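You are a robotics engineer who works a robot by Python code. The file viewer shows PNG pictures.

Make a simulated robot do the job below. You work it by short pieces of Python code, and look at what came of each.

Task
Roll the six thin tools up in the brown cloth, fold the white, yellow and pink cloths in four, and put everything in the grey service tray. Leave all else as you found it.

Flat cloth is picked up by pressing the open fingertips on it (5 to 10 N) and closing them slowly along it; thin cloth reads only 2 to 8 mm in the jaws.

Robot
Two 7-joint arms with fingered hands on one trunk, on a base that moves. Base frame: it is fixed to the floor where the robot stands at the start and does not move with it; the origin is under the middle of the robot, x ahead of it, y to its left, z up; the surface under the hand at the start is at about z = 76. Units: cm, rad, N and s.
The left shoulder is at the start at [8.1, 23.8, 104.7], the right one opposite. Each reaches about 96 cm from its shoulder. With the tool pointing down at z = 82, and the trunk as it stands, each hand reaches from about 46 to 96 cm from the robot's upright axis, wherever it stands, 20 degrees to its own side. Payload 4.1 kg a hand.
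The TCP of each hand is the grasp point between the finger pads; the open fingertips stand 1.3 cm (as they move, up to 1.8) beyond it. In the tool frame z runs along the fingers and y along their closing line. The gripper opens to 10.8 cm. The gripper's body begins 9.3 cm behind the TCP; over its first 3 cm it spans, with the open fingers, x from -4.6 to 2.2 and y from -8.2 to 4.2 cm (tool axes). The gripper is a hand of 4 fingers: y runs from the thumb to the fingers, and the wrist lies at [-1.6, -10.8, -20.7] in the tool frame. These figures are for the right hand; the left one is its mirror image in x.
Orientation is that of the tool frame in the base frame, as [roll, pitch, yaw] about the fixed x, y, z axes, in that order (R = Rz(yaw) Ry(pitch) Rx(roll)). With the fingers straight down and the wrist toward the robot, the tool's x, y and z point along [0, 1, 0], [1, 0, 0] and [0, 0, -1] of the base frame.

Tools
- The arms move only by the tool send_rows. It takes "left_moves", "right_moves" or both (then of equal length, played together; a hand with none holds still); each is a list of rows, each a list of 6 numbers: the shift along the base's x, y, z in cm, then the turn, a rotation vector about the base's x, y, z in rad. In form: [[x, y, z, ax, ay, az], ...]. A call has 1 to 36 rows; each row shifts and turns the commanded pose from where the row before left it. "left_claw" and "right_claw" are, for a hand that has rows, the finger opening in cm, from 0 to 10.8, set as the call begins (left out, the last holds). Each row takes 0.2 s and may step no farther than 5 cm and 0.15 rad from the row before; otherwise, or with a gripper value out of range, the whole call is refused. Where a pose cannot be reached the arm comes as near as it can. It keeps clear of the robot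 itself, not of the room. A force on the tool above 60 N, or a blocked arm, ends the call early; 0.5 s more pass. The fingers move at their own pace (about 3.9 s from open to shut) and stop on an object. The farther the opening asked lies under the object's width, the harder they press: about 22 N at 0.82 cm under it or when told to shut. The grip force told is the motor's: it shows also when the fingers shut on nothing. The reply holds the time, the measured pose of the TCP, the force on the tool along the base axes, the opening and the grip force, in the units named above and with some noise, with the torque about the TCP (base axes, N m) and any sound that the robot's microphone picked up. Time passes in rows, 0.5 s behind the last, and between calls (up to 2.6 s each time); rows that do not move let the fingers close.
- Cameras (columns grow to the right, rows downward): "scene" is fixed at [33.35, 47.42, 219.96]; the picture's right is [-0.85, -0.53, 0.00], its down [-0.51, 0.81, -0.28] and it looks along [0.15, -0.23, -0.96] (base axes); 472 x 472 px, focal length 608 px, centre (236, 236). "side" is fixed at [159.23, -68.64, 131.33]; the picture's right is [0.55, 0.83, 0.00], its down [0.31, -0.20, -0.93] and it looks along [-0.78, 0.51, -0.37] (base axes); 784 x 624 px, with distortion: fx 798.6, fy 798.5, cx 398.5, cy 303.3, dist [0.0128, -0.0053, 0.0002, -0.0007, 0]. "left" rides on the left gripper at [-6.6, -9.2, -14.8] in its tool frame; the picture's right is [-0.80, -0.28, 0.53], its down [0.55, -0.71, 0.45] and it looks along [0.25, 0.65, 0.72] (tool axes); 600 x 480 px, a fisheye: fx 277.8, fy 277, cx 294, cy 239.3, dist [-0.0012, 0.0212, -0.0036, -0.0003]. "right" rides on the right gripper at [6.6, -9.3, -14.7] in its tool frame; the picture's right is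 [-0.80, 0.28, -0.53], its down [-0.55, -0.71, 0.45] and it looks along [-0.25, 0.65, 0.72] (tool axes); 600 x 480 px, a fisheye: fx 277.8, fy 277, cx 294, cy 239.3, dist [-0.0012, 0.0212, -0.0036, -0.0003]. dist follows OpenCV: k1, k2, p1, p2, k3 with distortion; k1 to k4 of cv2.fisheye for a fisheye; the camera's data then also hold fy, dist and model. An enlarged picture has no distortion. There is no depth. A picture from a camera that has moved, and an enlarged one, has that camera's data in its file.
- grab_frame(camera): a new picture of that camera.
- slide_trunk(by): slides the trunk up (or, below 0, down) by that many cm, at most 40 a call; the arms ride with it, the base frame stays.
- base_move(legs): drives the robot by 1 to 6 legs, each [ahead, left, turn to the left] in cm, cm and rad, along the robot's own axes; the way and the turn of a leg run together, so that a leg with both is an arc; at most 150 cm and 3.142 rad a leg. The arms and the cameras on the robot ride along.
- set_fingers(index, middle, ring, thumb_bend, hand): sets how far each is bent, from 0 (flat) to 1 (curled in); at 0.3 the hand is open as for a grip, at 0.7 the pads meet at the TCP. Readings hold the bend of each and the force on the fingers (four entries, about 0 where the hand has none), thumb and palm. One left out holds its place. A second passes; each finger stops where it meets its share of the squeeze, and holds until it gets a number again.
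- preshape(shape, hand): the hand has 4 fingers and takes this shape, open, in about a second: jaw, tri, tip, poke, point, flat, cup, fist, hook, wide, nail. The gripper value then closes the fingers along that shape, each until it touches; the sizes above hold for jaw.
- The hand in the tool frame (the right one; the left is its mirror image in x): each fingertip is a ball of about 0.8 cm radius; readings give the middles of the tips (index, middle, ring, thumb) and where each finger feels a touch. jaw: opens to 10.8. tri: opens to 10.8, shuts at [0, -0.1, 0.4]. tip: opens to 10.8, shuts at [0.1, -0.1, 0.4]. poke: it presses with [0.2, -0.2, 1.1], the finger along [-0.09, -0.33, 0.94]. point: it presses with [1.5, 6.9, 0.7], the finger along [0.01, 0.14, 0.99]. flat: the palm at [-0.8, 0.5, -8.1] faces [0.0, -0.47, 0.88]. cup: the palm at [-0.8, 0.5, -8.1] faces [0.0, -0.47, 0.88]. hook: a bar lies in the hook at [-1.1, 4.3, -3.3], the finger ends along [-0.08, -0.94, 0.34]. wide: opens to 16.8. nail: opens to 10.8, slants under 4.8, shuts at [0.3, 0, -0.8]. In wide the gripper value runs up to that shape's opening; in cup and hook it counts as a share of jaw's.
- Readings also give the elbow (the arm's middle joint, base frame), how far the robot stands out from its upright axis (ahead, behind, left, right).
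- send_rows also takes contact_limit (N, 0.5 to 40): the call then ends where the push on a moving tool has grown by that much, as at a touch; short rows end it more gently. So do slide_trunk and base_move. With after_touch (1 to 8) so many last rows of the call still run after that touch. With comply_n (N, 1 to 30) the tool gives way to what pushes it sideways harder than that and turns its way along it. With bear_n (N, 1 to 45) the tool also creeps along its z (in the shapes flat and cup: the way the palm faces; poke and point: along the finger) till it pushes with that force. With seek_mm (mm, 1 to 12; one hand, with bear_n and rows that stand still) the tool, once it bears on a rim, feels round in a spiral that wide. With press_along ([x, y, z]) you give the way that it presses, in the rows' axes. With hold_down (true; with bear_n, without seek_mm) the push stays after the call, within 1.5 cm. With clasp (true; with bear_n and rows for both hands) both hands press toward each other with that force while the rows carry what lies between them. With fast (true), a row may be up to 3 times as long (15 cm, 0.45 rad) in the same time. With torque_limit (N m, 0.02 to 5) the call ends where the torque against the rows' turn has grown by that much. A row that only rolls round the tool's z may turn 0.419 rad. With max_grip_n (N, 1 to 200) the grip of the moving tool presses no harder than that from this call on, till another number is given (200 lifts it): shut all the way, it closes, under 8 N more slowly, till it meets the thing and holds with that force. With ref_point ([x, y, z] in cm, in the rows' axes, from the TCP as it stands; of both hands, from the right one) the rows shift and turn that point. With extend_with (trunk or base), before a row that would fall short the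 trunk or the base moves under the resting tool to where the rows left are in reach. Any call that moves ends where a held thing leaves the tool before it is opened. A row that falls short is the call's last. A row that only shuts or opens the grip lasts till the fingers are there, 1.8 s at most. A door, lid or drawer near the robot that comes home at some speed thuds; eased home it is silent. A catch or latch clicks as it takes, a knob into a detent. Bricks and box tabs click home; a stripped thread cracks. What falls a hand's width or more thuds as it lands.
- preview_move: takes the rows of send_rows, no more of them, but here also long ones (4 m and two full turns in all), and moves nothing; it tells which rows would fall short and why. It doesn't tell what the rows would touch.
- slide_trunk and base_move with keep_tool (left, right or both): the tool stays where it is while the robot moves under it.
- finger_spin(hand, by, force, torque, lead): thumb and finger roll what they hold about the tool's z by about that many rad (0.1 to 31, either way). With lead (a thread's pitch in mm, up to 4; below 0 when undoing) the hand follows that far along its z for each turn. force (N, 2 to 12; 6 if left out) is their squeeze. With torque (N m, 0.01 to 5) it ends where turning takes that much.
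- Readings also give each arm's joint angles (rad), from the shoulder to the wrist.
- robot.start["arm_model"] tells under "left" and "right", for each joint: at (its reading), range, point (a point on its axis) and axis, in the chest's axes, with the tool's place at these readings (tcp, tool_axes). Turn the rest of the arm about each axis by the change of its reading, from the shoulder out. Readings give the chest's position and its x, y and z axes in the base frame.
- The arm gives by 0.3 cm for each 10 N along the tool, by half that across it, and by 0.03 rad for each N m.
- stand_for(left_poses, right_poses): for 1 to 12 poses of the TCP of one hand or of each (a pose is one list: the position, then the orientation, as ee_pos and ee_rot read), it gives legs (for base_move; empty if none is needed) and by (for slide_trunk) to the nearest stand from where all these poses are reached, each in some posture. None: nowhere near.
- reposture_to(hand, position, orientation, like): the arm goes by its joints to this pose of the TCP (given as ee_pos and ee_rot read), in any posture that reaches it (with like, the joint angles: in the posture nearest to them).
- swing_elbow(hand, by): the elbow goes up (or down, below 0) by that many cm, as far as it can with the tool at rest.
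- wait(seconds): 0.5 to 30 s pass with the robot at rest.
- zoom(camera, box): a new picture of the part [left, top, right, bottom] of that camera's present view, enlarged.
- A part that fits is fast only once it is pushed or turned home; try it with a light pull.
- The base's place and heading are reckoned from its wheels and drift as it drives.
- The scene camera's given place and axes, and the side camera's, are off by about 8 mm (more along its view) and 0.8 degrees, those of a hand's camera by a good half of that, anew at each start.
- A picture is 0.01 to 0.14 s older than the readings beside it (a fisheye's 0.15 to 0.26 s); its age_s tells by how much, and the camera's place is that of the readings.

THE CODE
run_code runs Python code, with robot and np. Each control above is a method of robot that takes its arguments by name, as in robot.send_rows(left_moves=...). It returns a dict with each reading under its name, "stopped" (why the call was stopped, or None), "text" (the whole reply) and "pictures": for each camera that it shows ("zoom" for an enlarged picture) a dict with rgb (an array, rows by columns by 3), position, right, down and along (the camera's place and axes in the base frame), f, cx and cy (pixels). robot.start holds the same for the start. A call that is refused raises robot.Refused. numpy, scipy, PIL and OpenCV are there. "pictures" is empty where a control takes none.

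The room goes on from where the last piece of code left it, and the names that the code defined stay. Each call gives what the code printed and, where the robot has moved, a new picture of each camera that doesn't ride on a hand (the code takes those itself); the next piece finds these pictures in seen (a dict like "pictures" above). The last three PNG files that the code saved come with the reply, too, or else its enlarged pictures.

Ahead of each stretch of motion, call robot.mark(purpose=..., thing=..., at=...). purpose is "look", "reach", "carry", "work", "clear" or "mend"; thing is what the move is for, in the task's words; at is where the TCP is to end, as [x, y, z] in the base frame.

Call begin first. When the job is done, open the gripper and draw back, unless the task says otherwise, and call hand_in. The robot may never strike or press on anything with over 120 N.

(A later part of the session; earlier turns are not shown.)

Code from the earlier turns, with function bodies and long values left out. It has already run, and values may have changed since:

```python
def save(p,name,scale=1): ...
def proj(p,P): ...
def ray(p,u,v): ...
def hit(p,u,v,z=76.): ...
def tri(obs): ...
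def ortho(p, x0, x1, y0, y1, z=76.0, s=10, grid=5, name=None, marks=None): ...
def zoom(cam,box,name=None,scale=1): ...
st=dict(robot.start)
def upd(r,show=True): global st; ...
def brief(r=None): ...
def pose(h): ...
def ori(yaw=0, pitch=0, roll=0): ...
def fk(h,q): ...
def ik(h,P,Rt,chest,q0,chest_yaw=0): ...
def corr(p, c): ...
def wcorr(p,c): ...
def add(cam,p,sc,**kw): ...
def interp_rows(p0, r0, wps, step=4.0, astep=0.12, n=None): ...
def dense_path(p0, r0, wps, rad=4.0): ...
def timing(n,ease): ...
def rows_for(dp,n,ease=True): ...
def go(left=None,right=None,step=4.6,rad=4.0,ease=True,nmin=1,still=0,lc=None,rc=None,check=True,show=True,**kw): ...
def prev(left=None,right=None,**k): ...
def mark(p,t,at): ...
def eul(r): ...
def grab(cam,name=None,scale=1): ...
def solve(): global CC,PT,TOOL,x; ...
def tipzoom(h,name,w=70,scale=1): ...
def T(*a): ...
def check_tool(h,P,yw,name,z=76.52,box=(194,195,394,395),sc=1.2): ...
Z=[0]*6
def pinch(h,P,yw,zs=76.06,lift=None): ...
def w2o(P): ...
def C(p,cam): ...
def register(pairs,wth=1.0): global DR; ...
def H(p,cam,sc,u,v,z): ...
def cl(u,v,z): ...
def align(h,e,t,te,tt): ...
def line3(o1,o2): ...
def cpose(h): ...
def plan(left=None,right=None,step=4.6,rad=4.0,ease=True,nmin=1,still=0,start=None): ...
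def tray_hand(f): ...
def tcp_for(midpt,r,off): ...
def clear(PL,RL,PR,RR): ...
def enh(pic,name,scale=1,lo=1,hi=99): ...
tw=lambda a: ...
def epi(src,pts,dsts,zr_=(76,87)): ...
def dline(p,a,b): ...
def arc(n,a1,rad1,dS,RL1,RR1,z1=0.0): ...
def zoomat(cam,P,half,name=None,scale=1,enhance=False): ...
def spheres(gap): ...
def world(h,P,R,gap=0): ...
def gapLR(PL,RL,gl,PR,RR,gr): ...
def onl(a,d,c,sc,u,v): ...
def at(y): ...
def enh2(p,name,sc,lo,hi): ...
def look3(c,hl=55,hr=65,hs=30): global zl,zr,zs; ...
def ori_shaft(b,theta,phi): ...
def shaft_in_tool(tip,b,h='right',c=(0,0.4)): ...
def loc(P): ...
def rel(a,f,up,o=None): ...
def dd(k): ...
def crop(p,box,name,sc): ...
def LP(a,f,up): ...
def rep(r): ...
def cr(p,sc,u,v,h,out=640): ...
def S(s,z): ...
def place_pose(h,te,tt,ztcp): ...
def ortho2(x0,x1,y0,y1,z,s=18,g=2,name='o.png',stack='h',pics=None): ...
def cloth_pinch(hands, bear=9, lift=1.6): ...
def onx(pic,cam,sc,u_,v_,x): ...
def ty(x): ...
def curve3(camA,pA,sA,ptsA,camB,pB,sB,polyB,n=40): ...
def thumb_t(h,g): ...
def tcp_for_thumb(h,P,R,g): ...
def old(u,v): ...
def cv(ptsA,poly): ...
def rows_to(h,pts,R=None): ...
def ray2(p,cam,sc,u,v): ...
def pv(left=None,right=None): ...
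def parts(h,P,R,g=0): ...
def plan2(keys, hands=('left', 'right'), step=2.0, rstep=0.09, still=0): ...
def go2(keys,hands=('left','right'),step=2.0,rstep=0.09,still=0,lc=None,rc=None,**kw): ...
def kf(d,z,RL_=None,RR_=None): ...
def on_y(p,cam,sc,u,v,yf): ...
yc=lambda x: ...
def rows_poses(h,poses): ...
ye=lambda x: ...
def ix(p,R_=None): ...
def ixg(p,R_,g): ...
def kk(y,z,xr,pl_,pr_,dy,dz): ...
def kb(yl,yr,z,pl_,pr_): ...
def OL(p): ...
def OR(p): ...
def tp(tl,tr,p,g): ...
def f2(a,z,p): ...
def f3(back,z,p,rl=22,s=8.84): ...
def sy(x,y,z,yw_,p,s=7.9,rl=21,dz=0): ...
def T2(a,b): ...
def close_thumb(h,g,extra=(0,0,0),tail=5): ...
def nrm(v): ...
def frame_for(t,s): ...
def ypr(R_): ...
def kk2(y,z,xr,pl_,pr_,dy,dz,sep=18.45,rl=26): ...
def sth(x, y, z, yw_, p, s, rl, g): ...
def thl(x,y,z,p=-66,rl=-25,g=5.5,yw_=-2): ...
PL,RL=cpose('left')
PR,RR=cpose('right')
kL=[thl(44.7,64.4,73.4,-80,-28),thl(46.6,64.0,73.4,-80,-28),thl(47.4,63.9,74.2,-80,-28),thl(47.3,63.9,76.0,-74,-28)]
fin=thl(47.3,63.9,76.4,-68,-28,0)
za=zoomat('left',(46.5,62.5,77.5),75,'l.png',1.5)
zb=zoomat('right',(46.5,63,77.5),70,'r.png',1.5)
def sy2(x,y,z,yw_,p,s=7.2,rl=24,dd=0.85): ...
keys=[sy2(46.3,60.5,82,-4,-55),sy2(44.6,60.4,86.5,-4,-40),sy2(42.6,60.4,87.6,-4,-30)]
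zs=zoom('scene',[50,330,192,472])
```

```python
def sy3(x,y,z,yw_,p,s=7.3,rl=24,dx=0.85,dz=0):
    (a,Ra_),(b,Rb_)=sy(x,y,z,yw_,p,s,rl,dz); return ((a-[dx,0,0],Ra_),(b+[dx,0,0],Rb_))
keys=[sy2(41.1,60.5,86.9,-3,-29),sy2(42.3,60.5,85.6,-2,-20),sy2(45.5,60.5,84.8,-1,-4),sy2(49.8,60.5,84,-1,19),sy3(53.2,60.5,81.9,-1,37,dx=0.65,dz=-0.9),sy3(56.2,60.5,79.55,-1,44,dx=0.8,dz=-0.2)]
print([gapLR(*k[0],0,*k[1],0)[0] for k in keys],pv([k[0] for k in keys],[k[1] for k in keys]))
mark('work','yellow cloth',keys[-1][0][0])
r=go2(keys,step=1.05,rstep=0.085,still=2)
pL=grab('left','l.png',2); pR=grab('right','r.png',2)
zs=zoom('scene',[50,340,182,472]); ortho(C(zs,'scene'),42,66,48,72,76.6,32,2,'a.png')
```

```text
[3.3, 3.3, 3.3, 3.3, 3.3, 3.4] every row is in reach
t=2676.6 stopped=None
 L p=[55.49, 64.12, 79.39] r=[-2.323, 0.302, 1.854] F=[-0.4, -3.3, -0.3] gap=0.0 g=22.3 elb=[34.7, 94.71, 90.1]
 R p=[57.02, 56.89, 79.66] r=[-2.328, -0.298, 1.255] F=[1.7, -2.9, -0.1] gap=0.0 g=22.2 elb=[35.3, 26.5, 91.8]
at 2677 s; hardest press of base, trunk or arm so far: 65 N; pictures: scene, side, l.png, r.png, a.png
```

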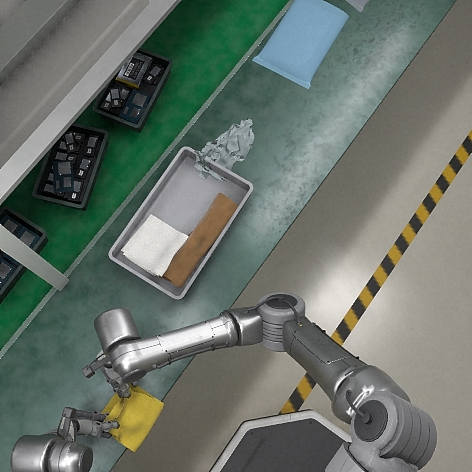

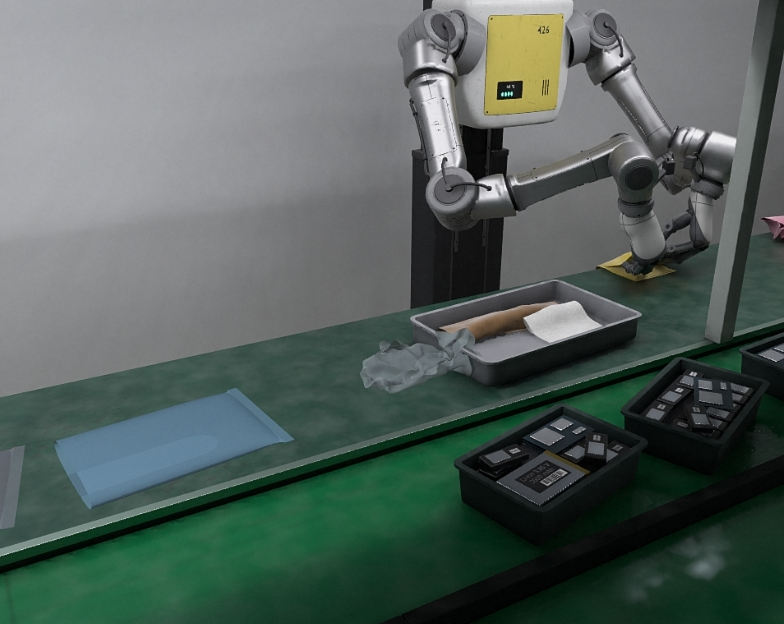

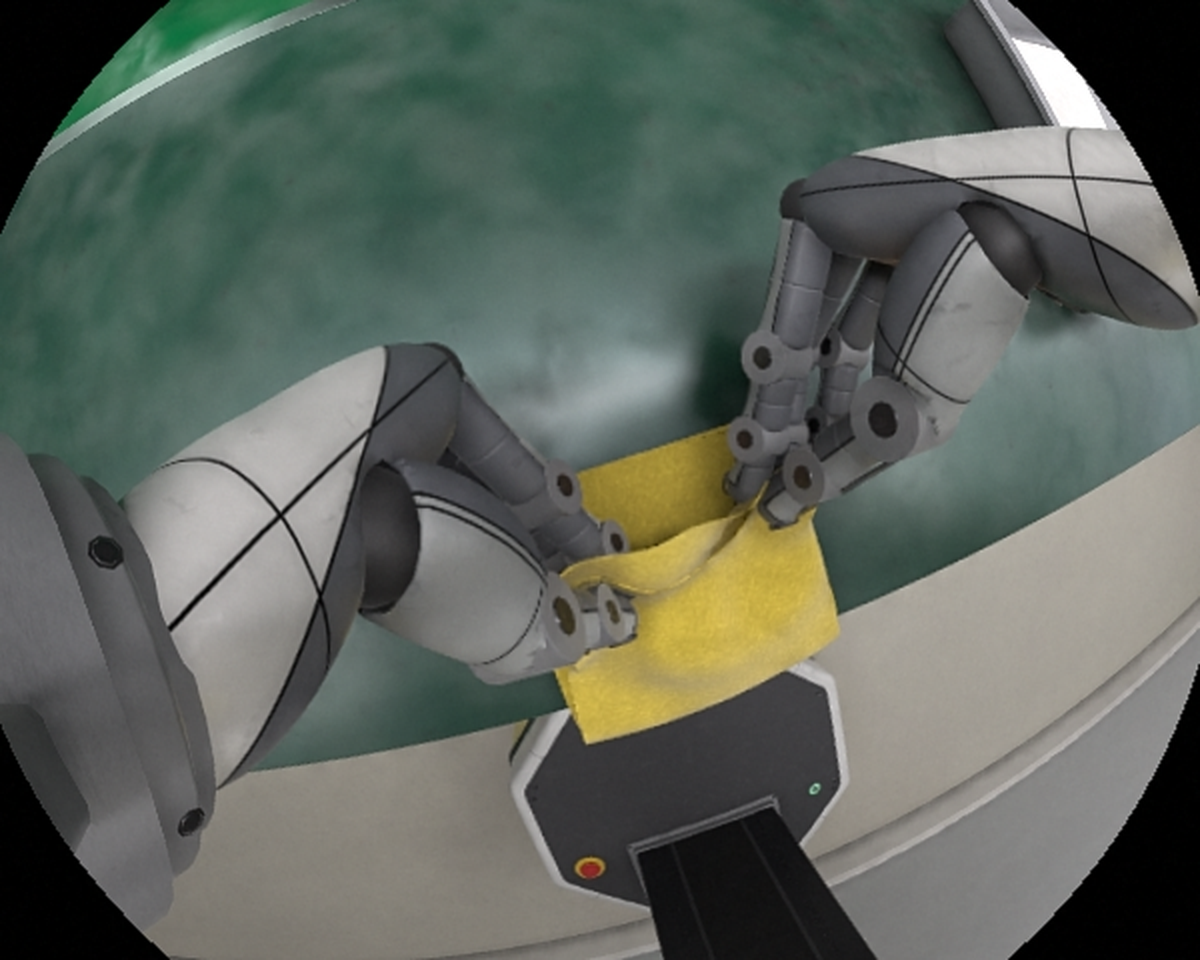

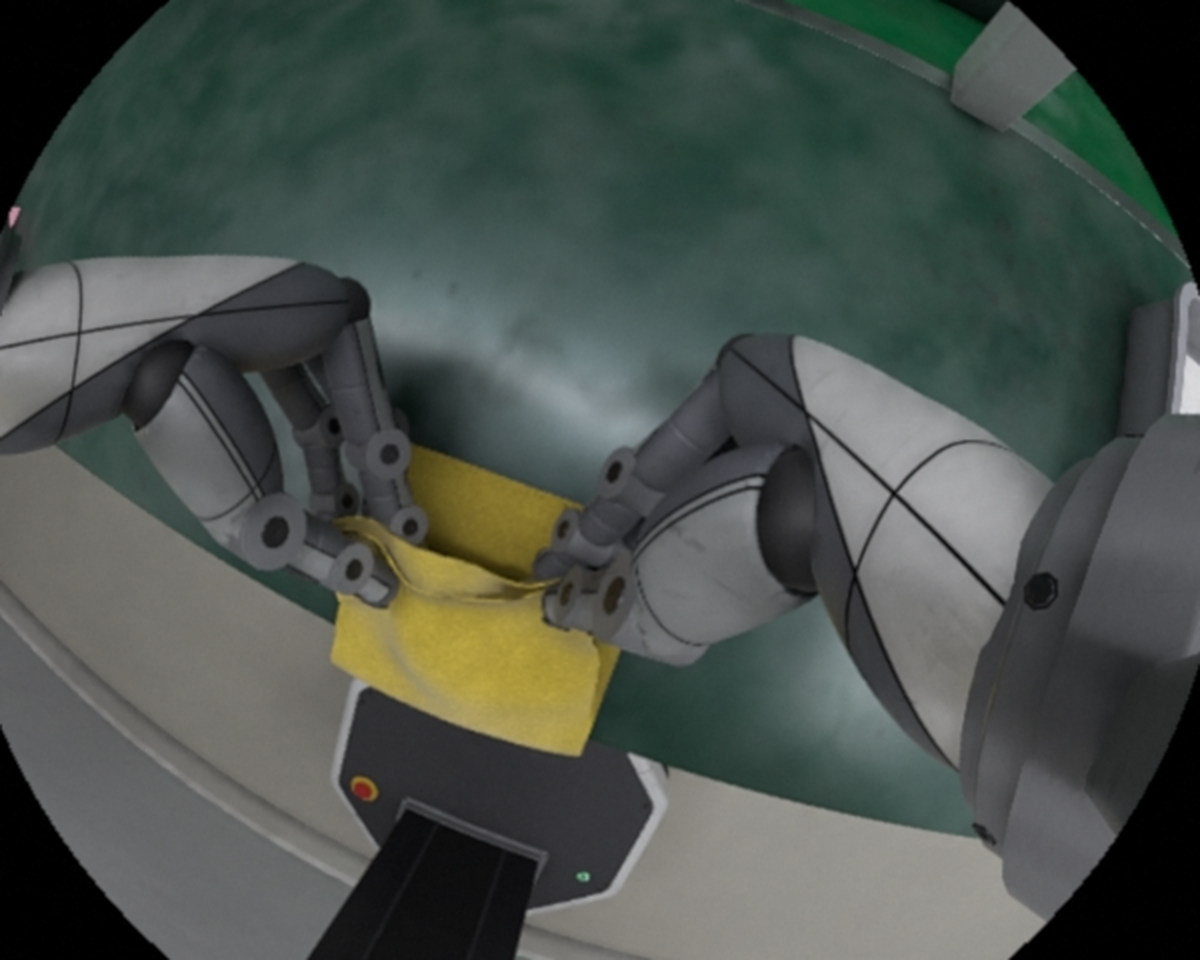

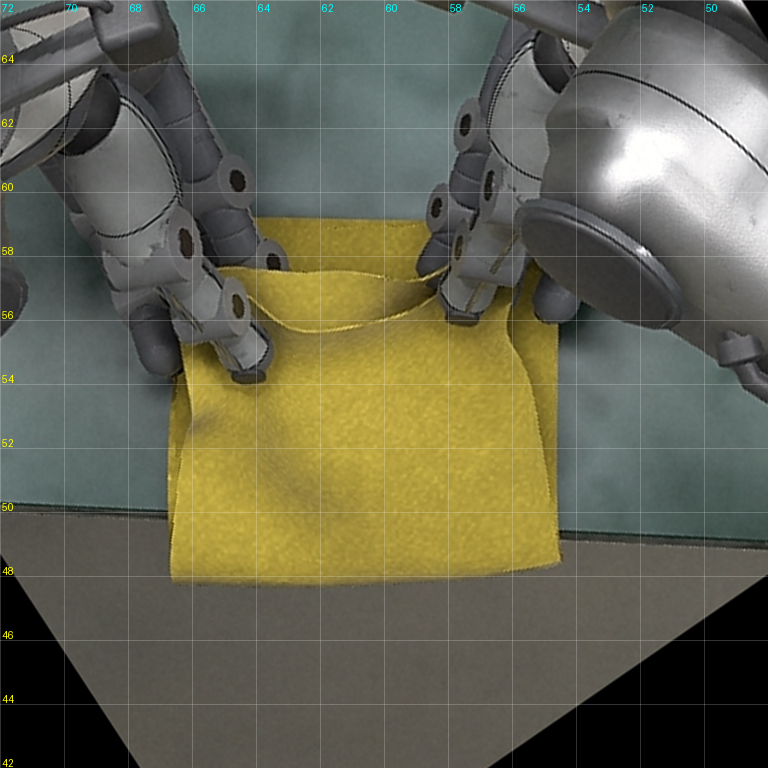

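```python
PL,RL=cpose('left'); PR,RR=cpose('right')
keys=[((PL+[0.25,-0.35,0],ori(-1,48,-24)),(PR+[-0.1,-0.6,-0.2],ori(-1,48,24)))]
r=go2(keys,step=0.5,still=0)
mark('clear','yellow cloth',PL+[3,3,0.5])
r=upd(robot.send_rows(left_moves=[Z]*5,right_moves=[Z]*5,left_claw=2,right_claw=2),True)
pL=grab('left','l.png',2); pR=grab('right','r.png',2)
zs=zoom('scene',[50,340,182,472]); ortho(C(zs,'scene'),42,66,48,72,76.6,32,2,'a.png')
```

```text
t=2677.5 stopped=None
 L p=[55.65, 63.71, 79.41] r=[-2.266, 0.274, 1.871] F=[0.4, -2.7, -0.9] gap=0.0 g=22.2 elb=[36.4, 95.1, 91.6]
 R p=[56.89, 56.28, 79.46] r=[-2.256, -0.275, 1.235] F=[3.2, -2.4, 0.3] gap=0.0 g=22.5 elb=[35.7, 26.6, 92.2]
t=2679.2 stopped=None
 L p=[55.67, 63.78, 79.4] r=[-2.265, 0.275, 1.872] F=[0.0, -1.1, -0.4] gap=2.04 g=0.0 elb=[36.3, 95.1, 91.6]
 R p=[56.93, 56.25, 79.45] r=[-2.256, -0.273, 1.234] F=[3.6, -5.1, -0.5] gap=2.11 g=0.0 elb=[35.7, 26.6, 92.2]
at 2679 s; hardest press of base, trunk or arm so far: 65 N; pictures: scene, side, l.png, r.png, a.png
```

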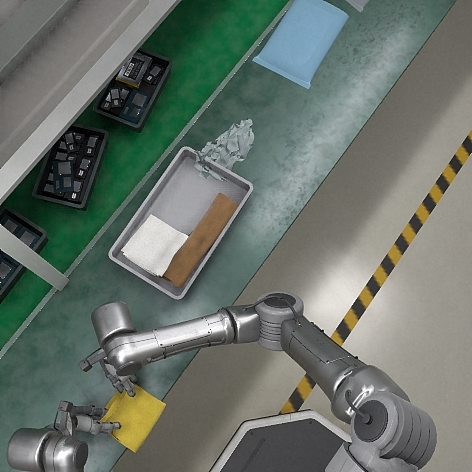

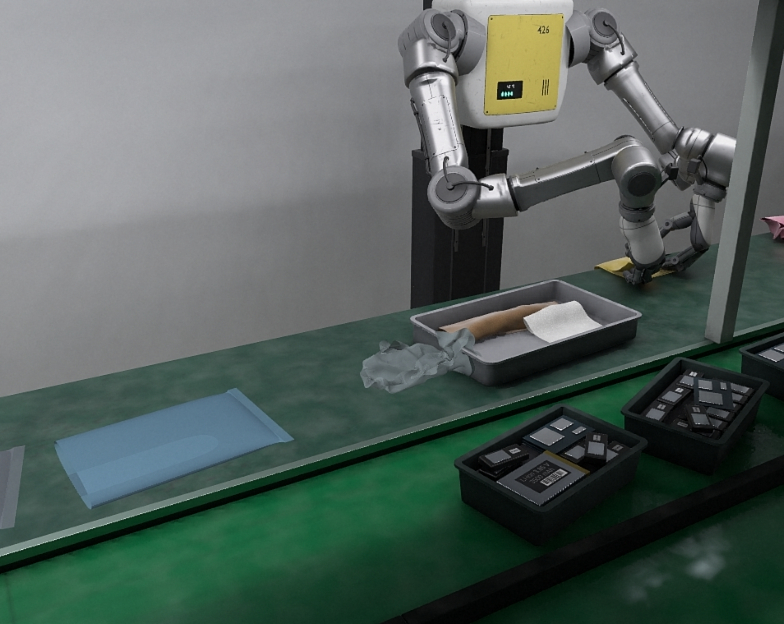

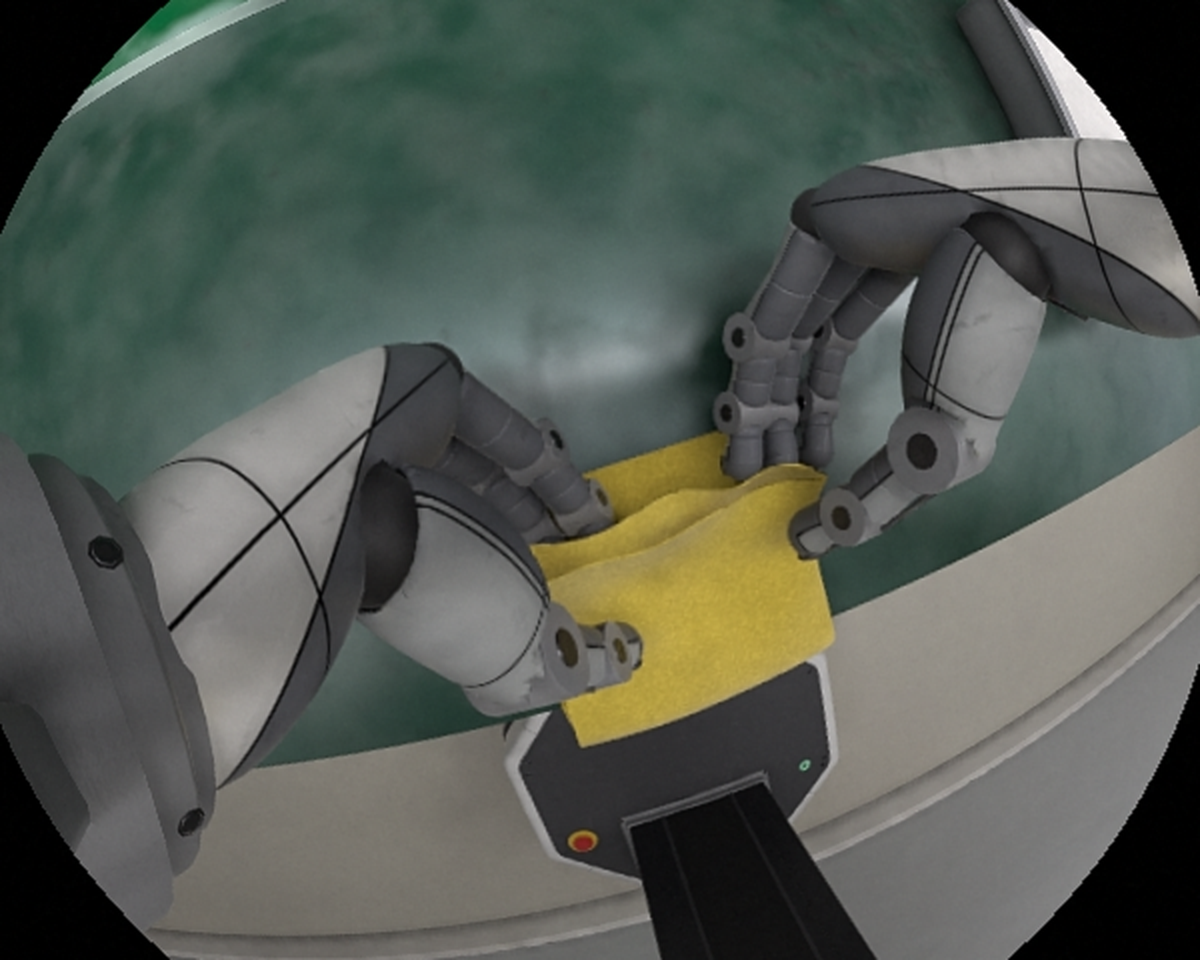

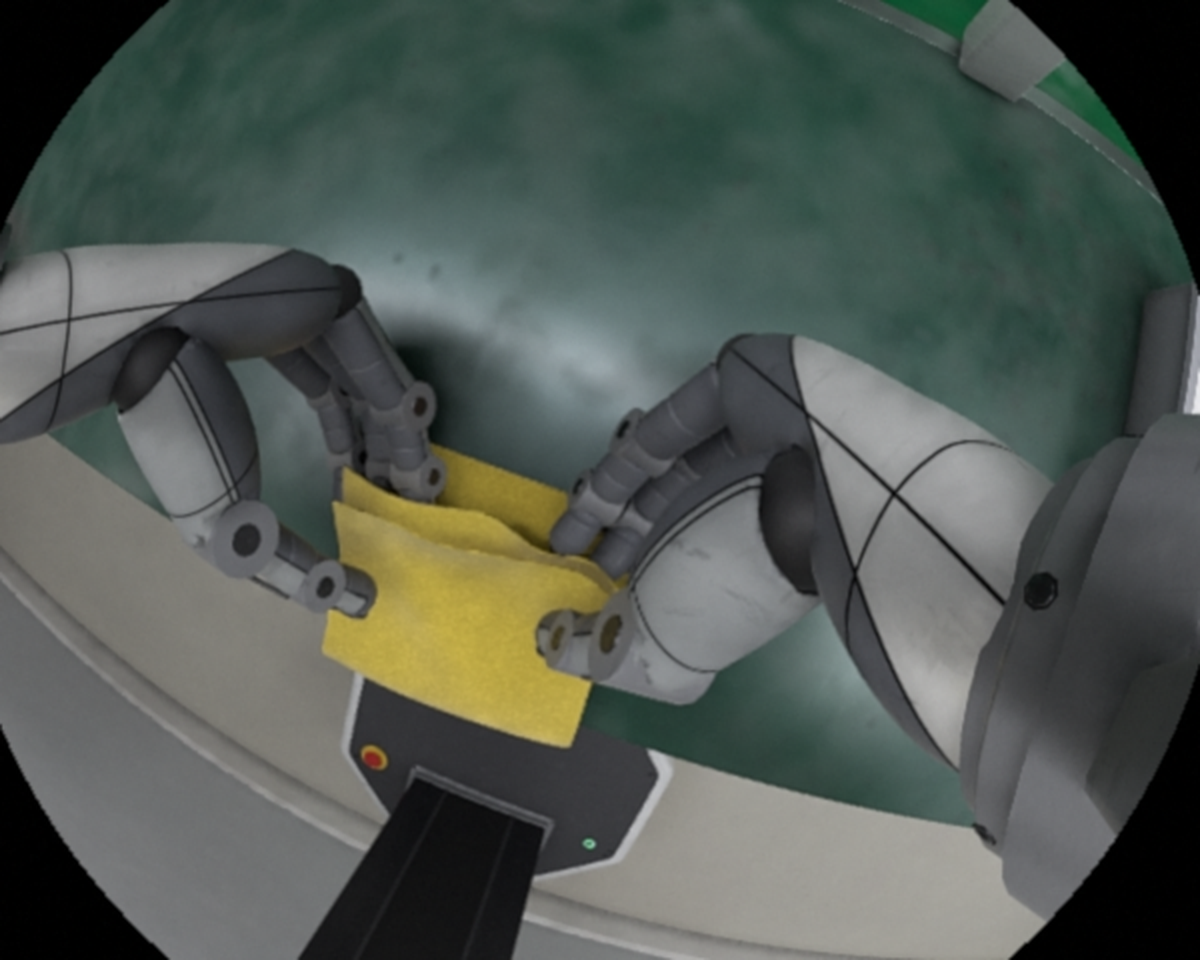

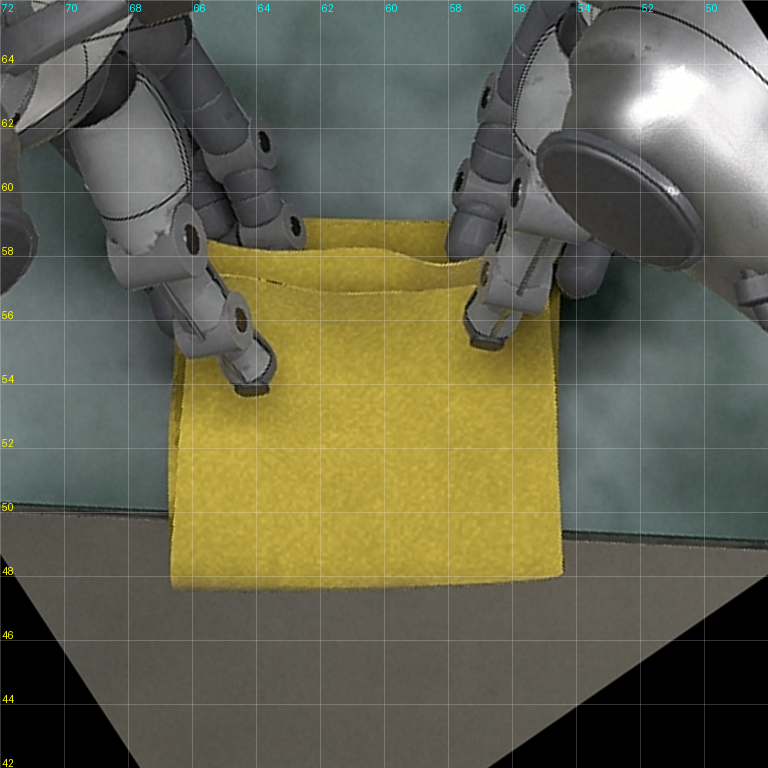

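```python
PL,RL=cpose('left'); PR,RR=cpose('right')
keys=[((PL+[1.8,0.7,0.05],RL),(PR+[1.4,-0.5,0.05],RR)),((PL+[4.0,2.2,0.5],RL),(PR+[3.0,-1.8,0.6],RR)),((PL+[4.3,5.5,3],ori(0,40,-22)),(PR+[2.8,-4.5,3.2],ori(-1,38,22)))]
mark('clear','yellow cloth',keys[-1][0][0])
r=go2(keys,step=1.0,still=1)
pL=grab('left','l.png',2); zs_=zoomat('side',(54,60,77),40,'s.png',1)
zs=zoom('scene',[50,340,182,472]); ortho(C(zs,'scene'),42,66,48,72,76.6,32,2,'a.png')
```

```text
t=2682.4 stopped=None
 L p=[59.97, 69.27, 82.39] r=[-2.402, 0.293, 1.828] F=[-0.9, -2.5, -0.6] gap=2.04 g=0.0 elb=[37.1, 98.5, 93.9]
 R p=[59.69, 51.78, 82.69] r=[-2.445, -0.3, 1.309] F=[3.0, -4.5, -2.0] gap=2.11 g=0.1 elb=[35.7, 23.1, 93.7]
at 2682 s; hardest press of base, trunk or arm so far: 65 N; pictures: scene, side, l.png, s.png, a.png
```

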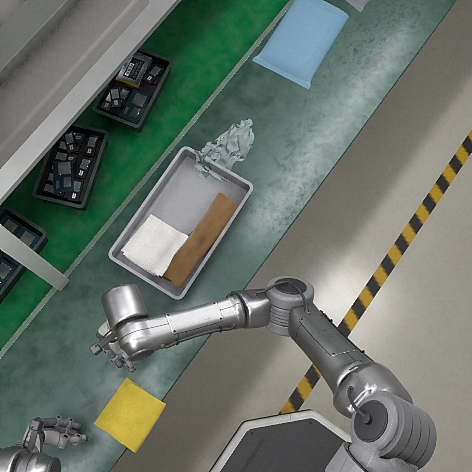

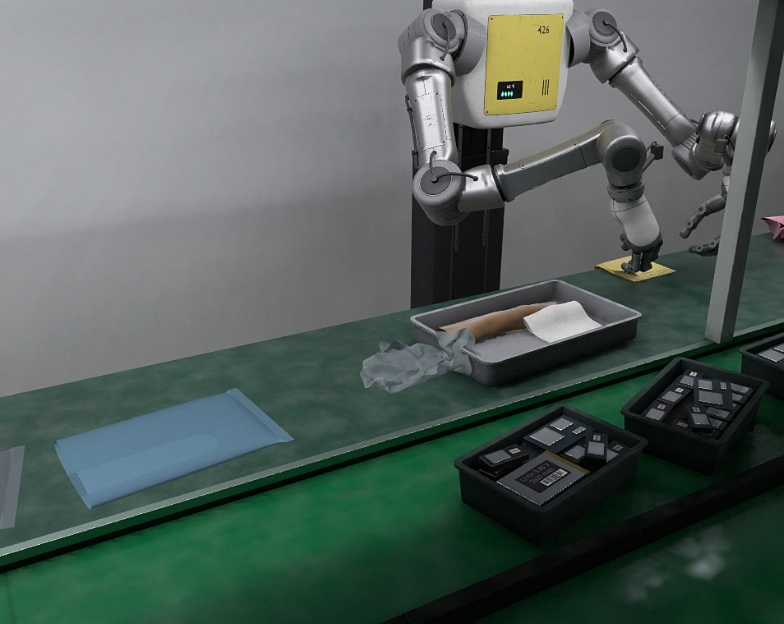

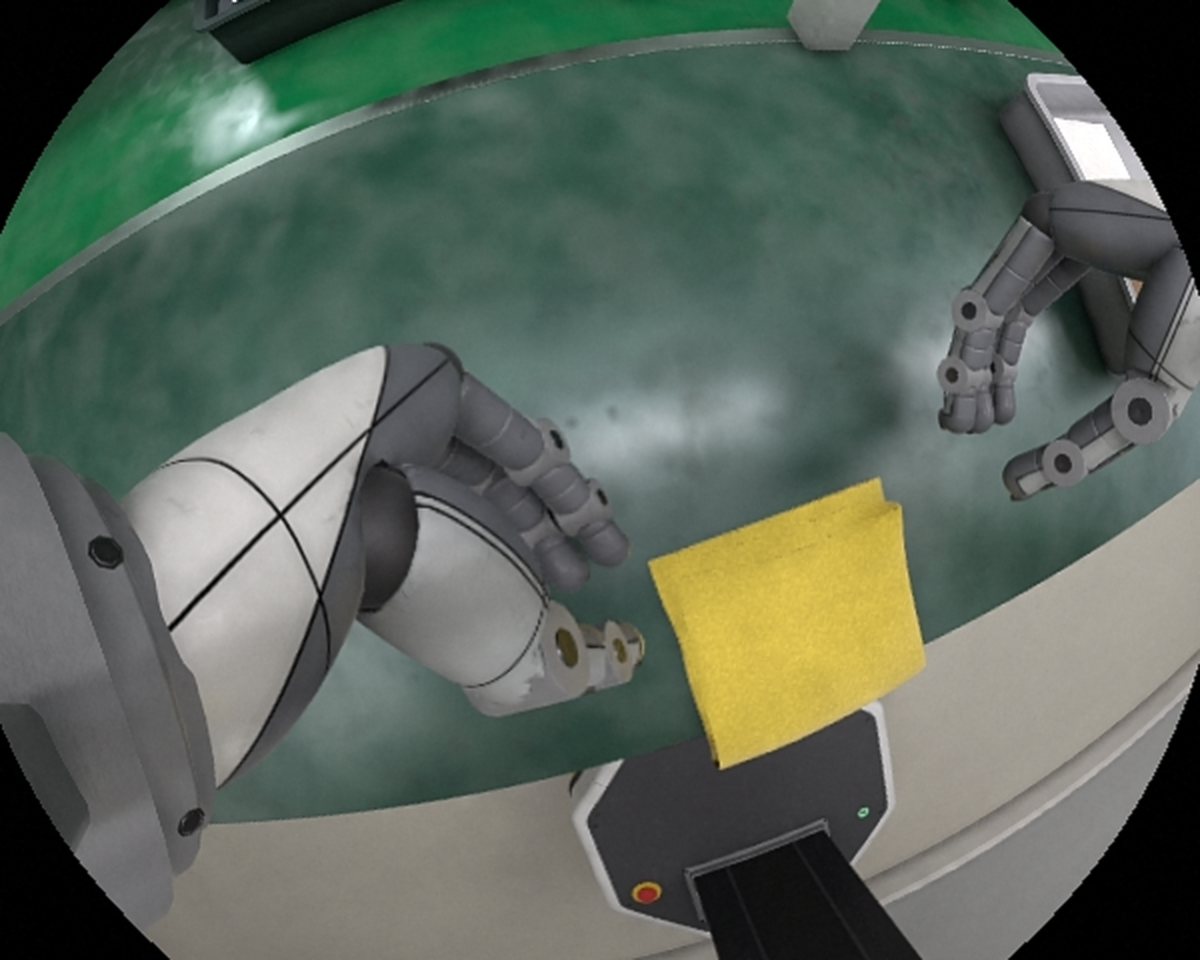

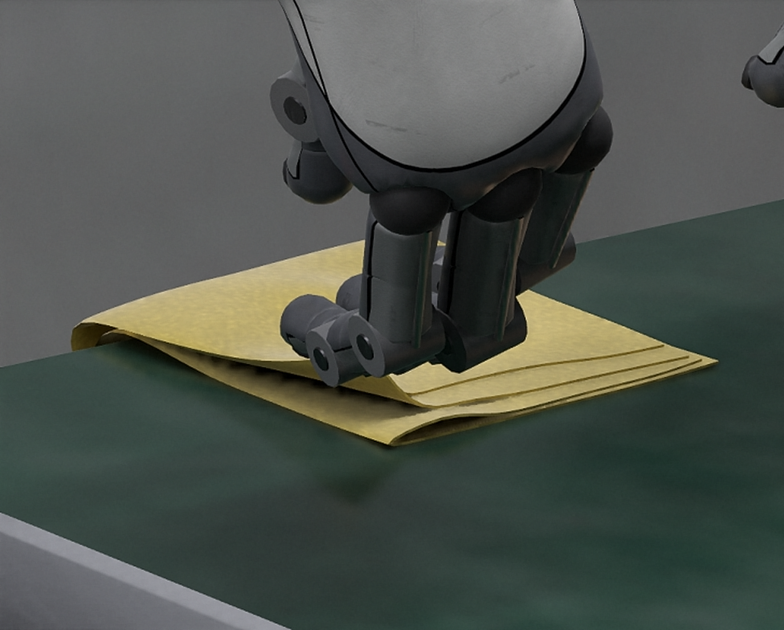

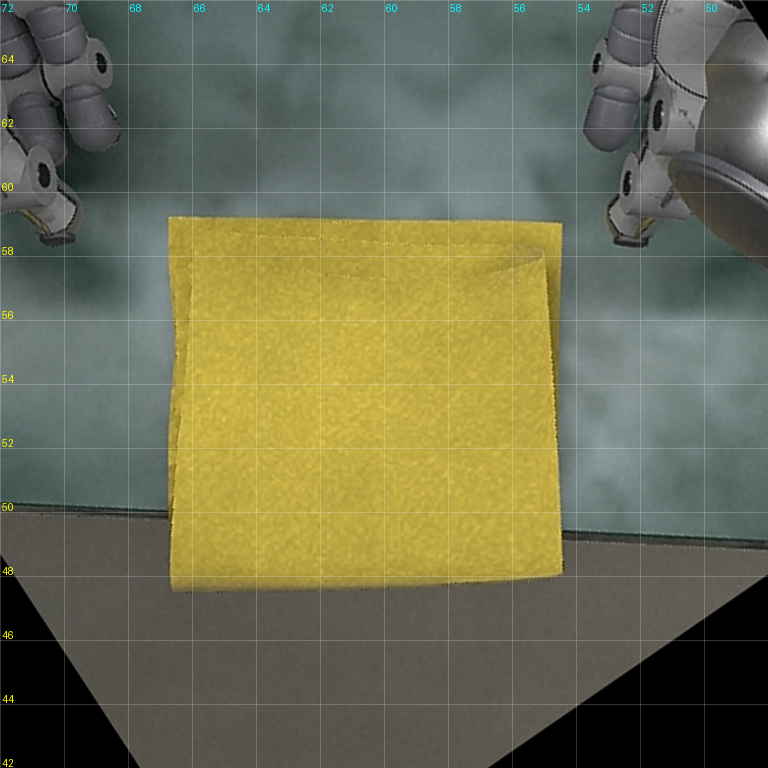

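```python
def thr(x,y,z,p=-66,rl=0,g=5,yw_=0): R_=ori(yw_,p,rl); return (tcp_for_thumb('right',[x,y,z],R_,g),R_)
kL=[([59,77,88],ori(10,25,-12)),([58,86,92],ori(40,10,-4)),([58,92,93],ori(70,5,0))]
kR=[([54,51,86],ori(-1,5,14)),([45.5,55,83],ori(0,-45,5)),thr(44.6,60.5,73.6,-78)]
print(pv(kL,kR),pv(None,kR+[thr(48.5,60.6,73.2,-80)]))
mark('reach','yellow cloth',kR[-1][0])
r=go2(list(zip(kL,kR)),step=2.6,rstep=0.13,rc=5,lc=6,still=1)
zb=zoomat('right',(48,61,76),85,'r.png',1.5); pLa=grab('left','l.png',2)
zp1=zoomat('left',(61,109,78),85,'p.png',1.6)
```

```text
every row is in reach every row is in reach
t=2687.3 stopped=None
 L p=[58.0, 91.96, 93.05] r=[-3.054, 0.002, 2.793] F=[0.2, -1.0, 0.7] gap=5.94 g=0.1 elb=[36.6, 114.0, 116.2]
 R p=[45.02, 60.71, 76.92] r=[1.784, 0.0, 1.571] F=[0.6, -0.7, -3.7] gap=4.81 g=0.1 elb=[17.8, 28.4, 82.8]
at 2687 s; hardest press of base, trunk or arm so far: 65 N; pictures: scene, side, r.png, l.png, p.png
```

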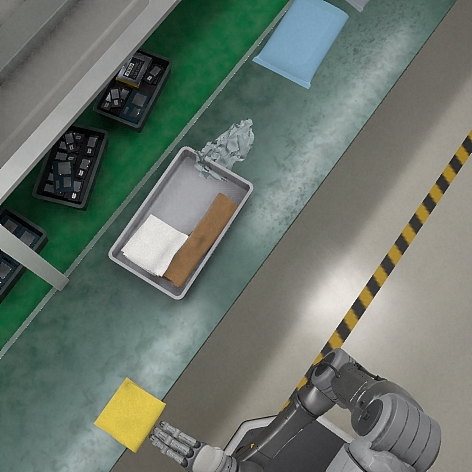

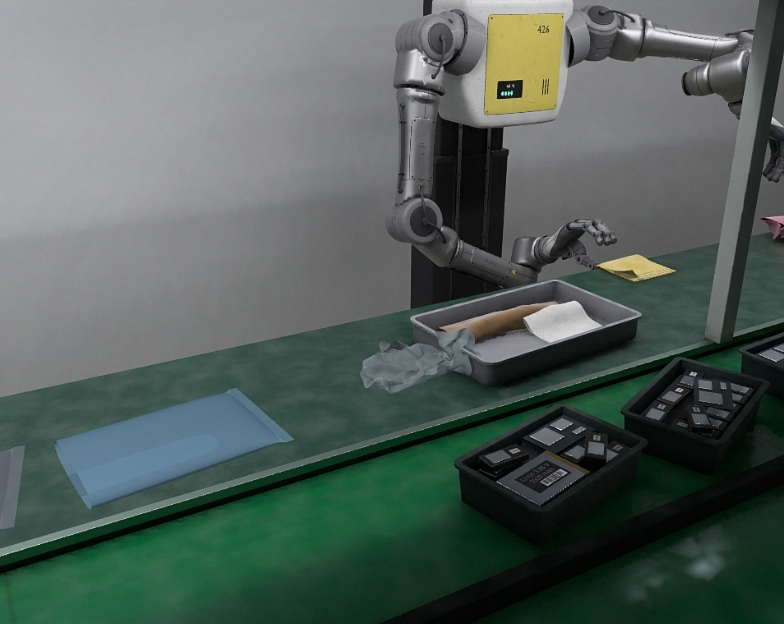

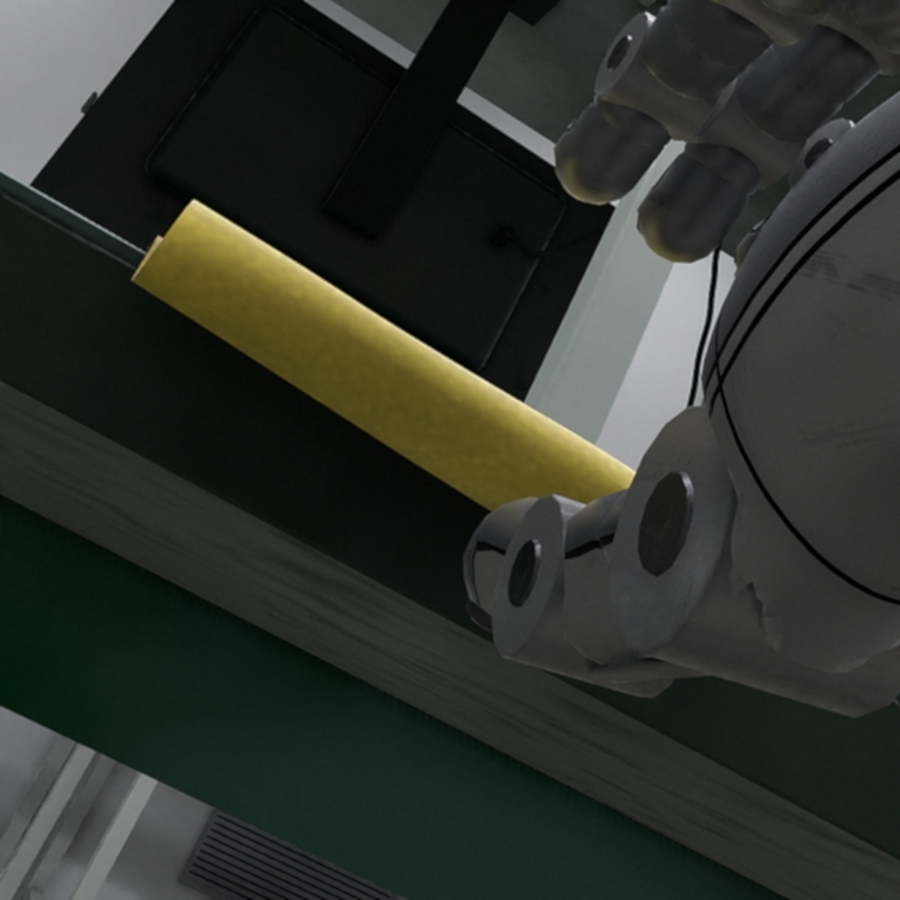

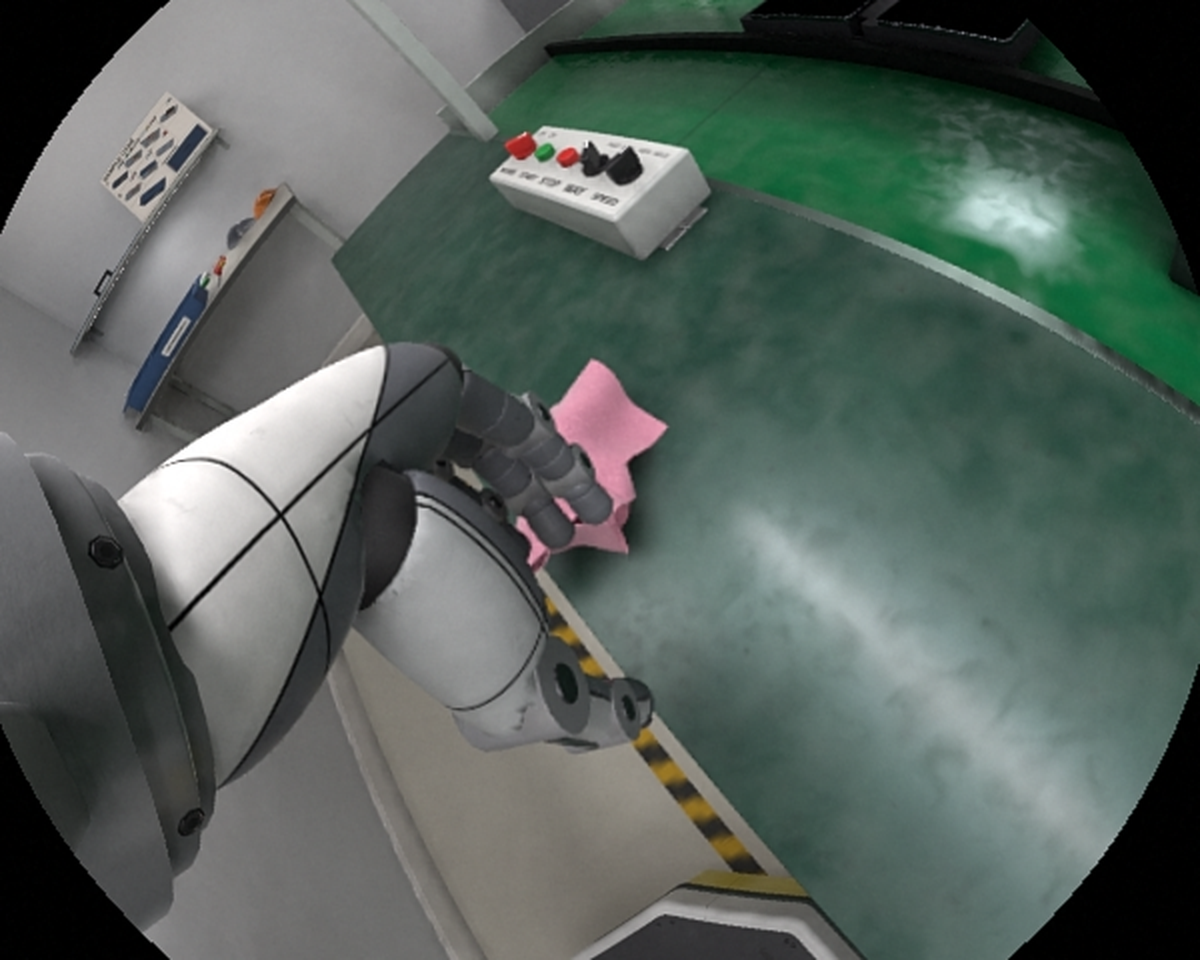

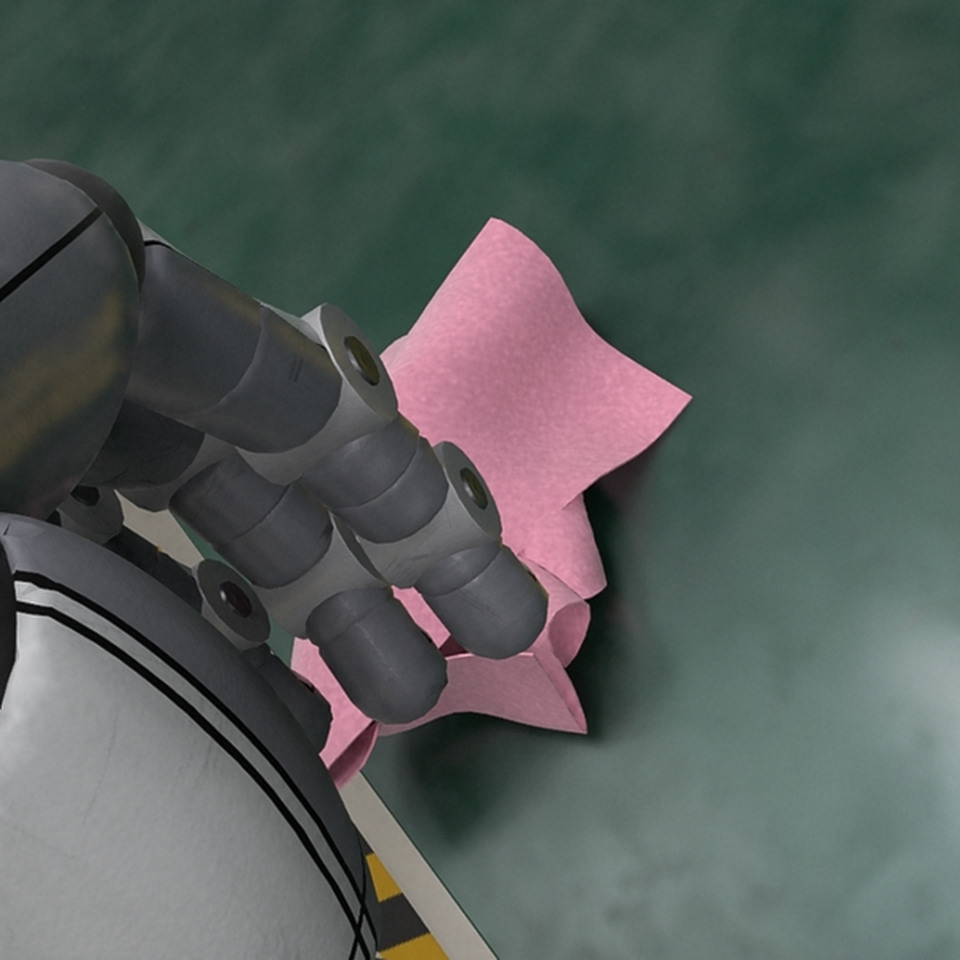

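```python
print([np.round(onx(zb,'right',1.5,*p,48.0),1) for p in [(133,278),(300,388),(485,508),(195,200),(520,400)]])
kR=[thr(47.3,60.6,73.4,-82),thr(48.5,60.6,73.6,-84),thr(48.5,60.6,75.2,-82),thr(48.35,60.6,76.3,-76)]
print(pv(None,kR))
mark('reach','yellow cloth',kR[-1][0])
r=go2([(k,) for k in kR],hands=('right',),step=0.8,still=1)
zb=zoomat('right',(48,61,77),85,'r.png',1.5); zs_=zoomat('side',(51,60,77.5),32,'s.png',1.1)
zs=zoom('scene',[50,340,182,472]); ortho(C(zs,'scene'),42,66,48,72,77,32,2,'a.png')
```

```text
[array([48. , 66.7, 74.9]), array([48. , 63.7, 74.7]), array([48. , 60.1, 74.5]), array([48. , 66.6, 76.3]), array([48. , 60.4, 76.3])]
every row is in reach
t=2689.7 stopped=None
 L p=[58.0, 91.97, 93.05] r=[-3.054, 0.002, 2.793] F=[0.2, -1.0, 0.8] gap=5.94 g=0.1 elb=[36.6, 114.0, 116.2]
 R p=[48.82, 60.91, 79.66] r=[1.817, 0.0, 1.571] F=[0.3, -0.8, -4.2] gap=4.81 g=0.0 elb=[19.81, 27.9, 83.4]
at 2690 s; hardest press of base, trunk or arm so far: 65 N; pictures: scene, side, r.png, s.png, a.png
```

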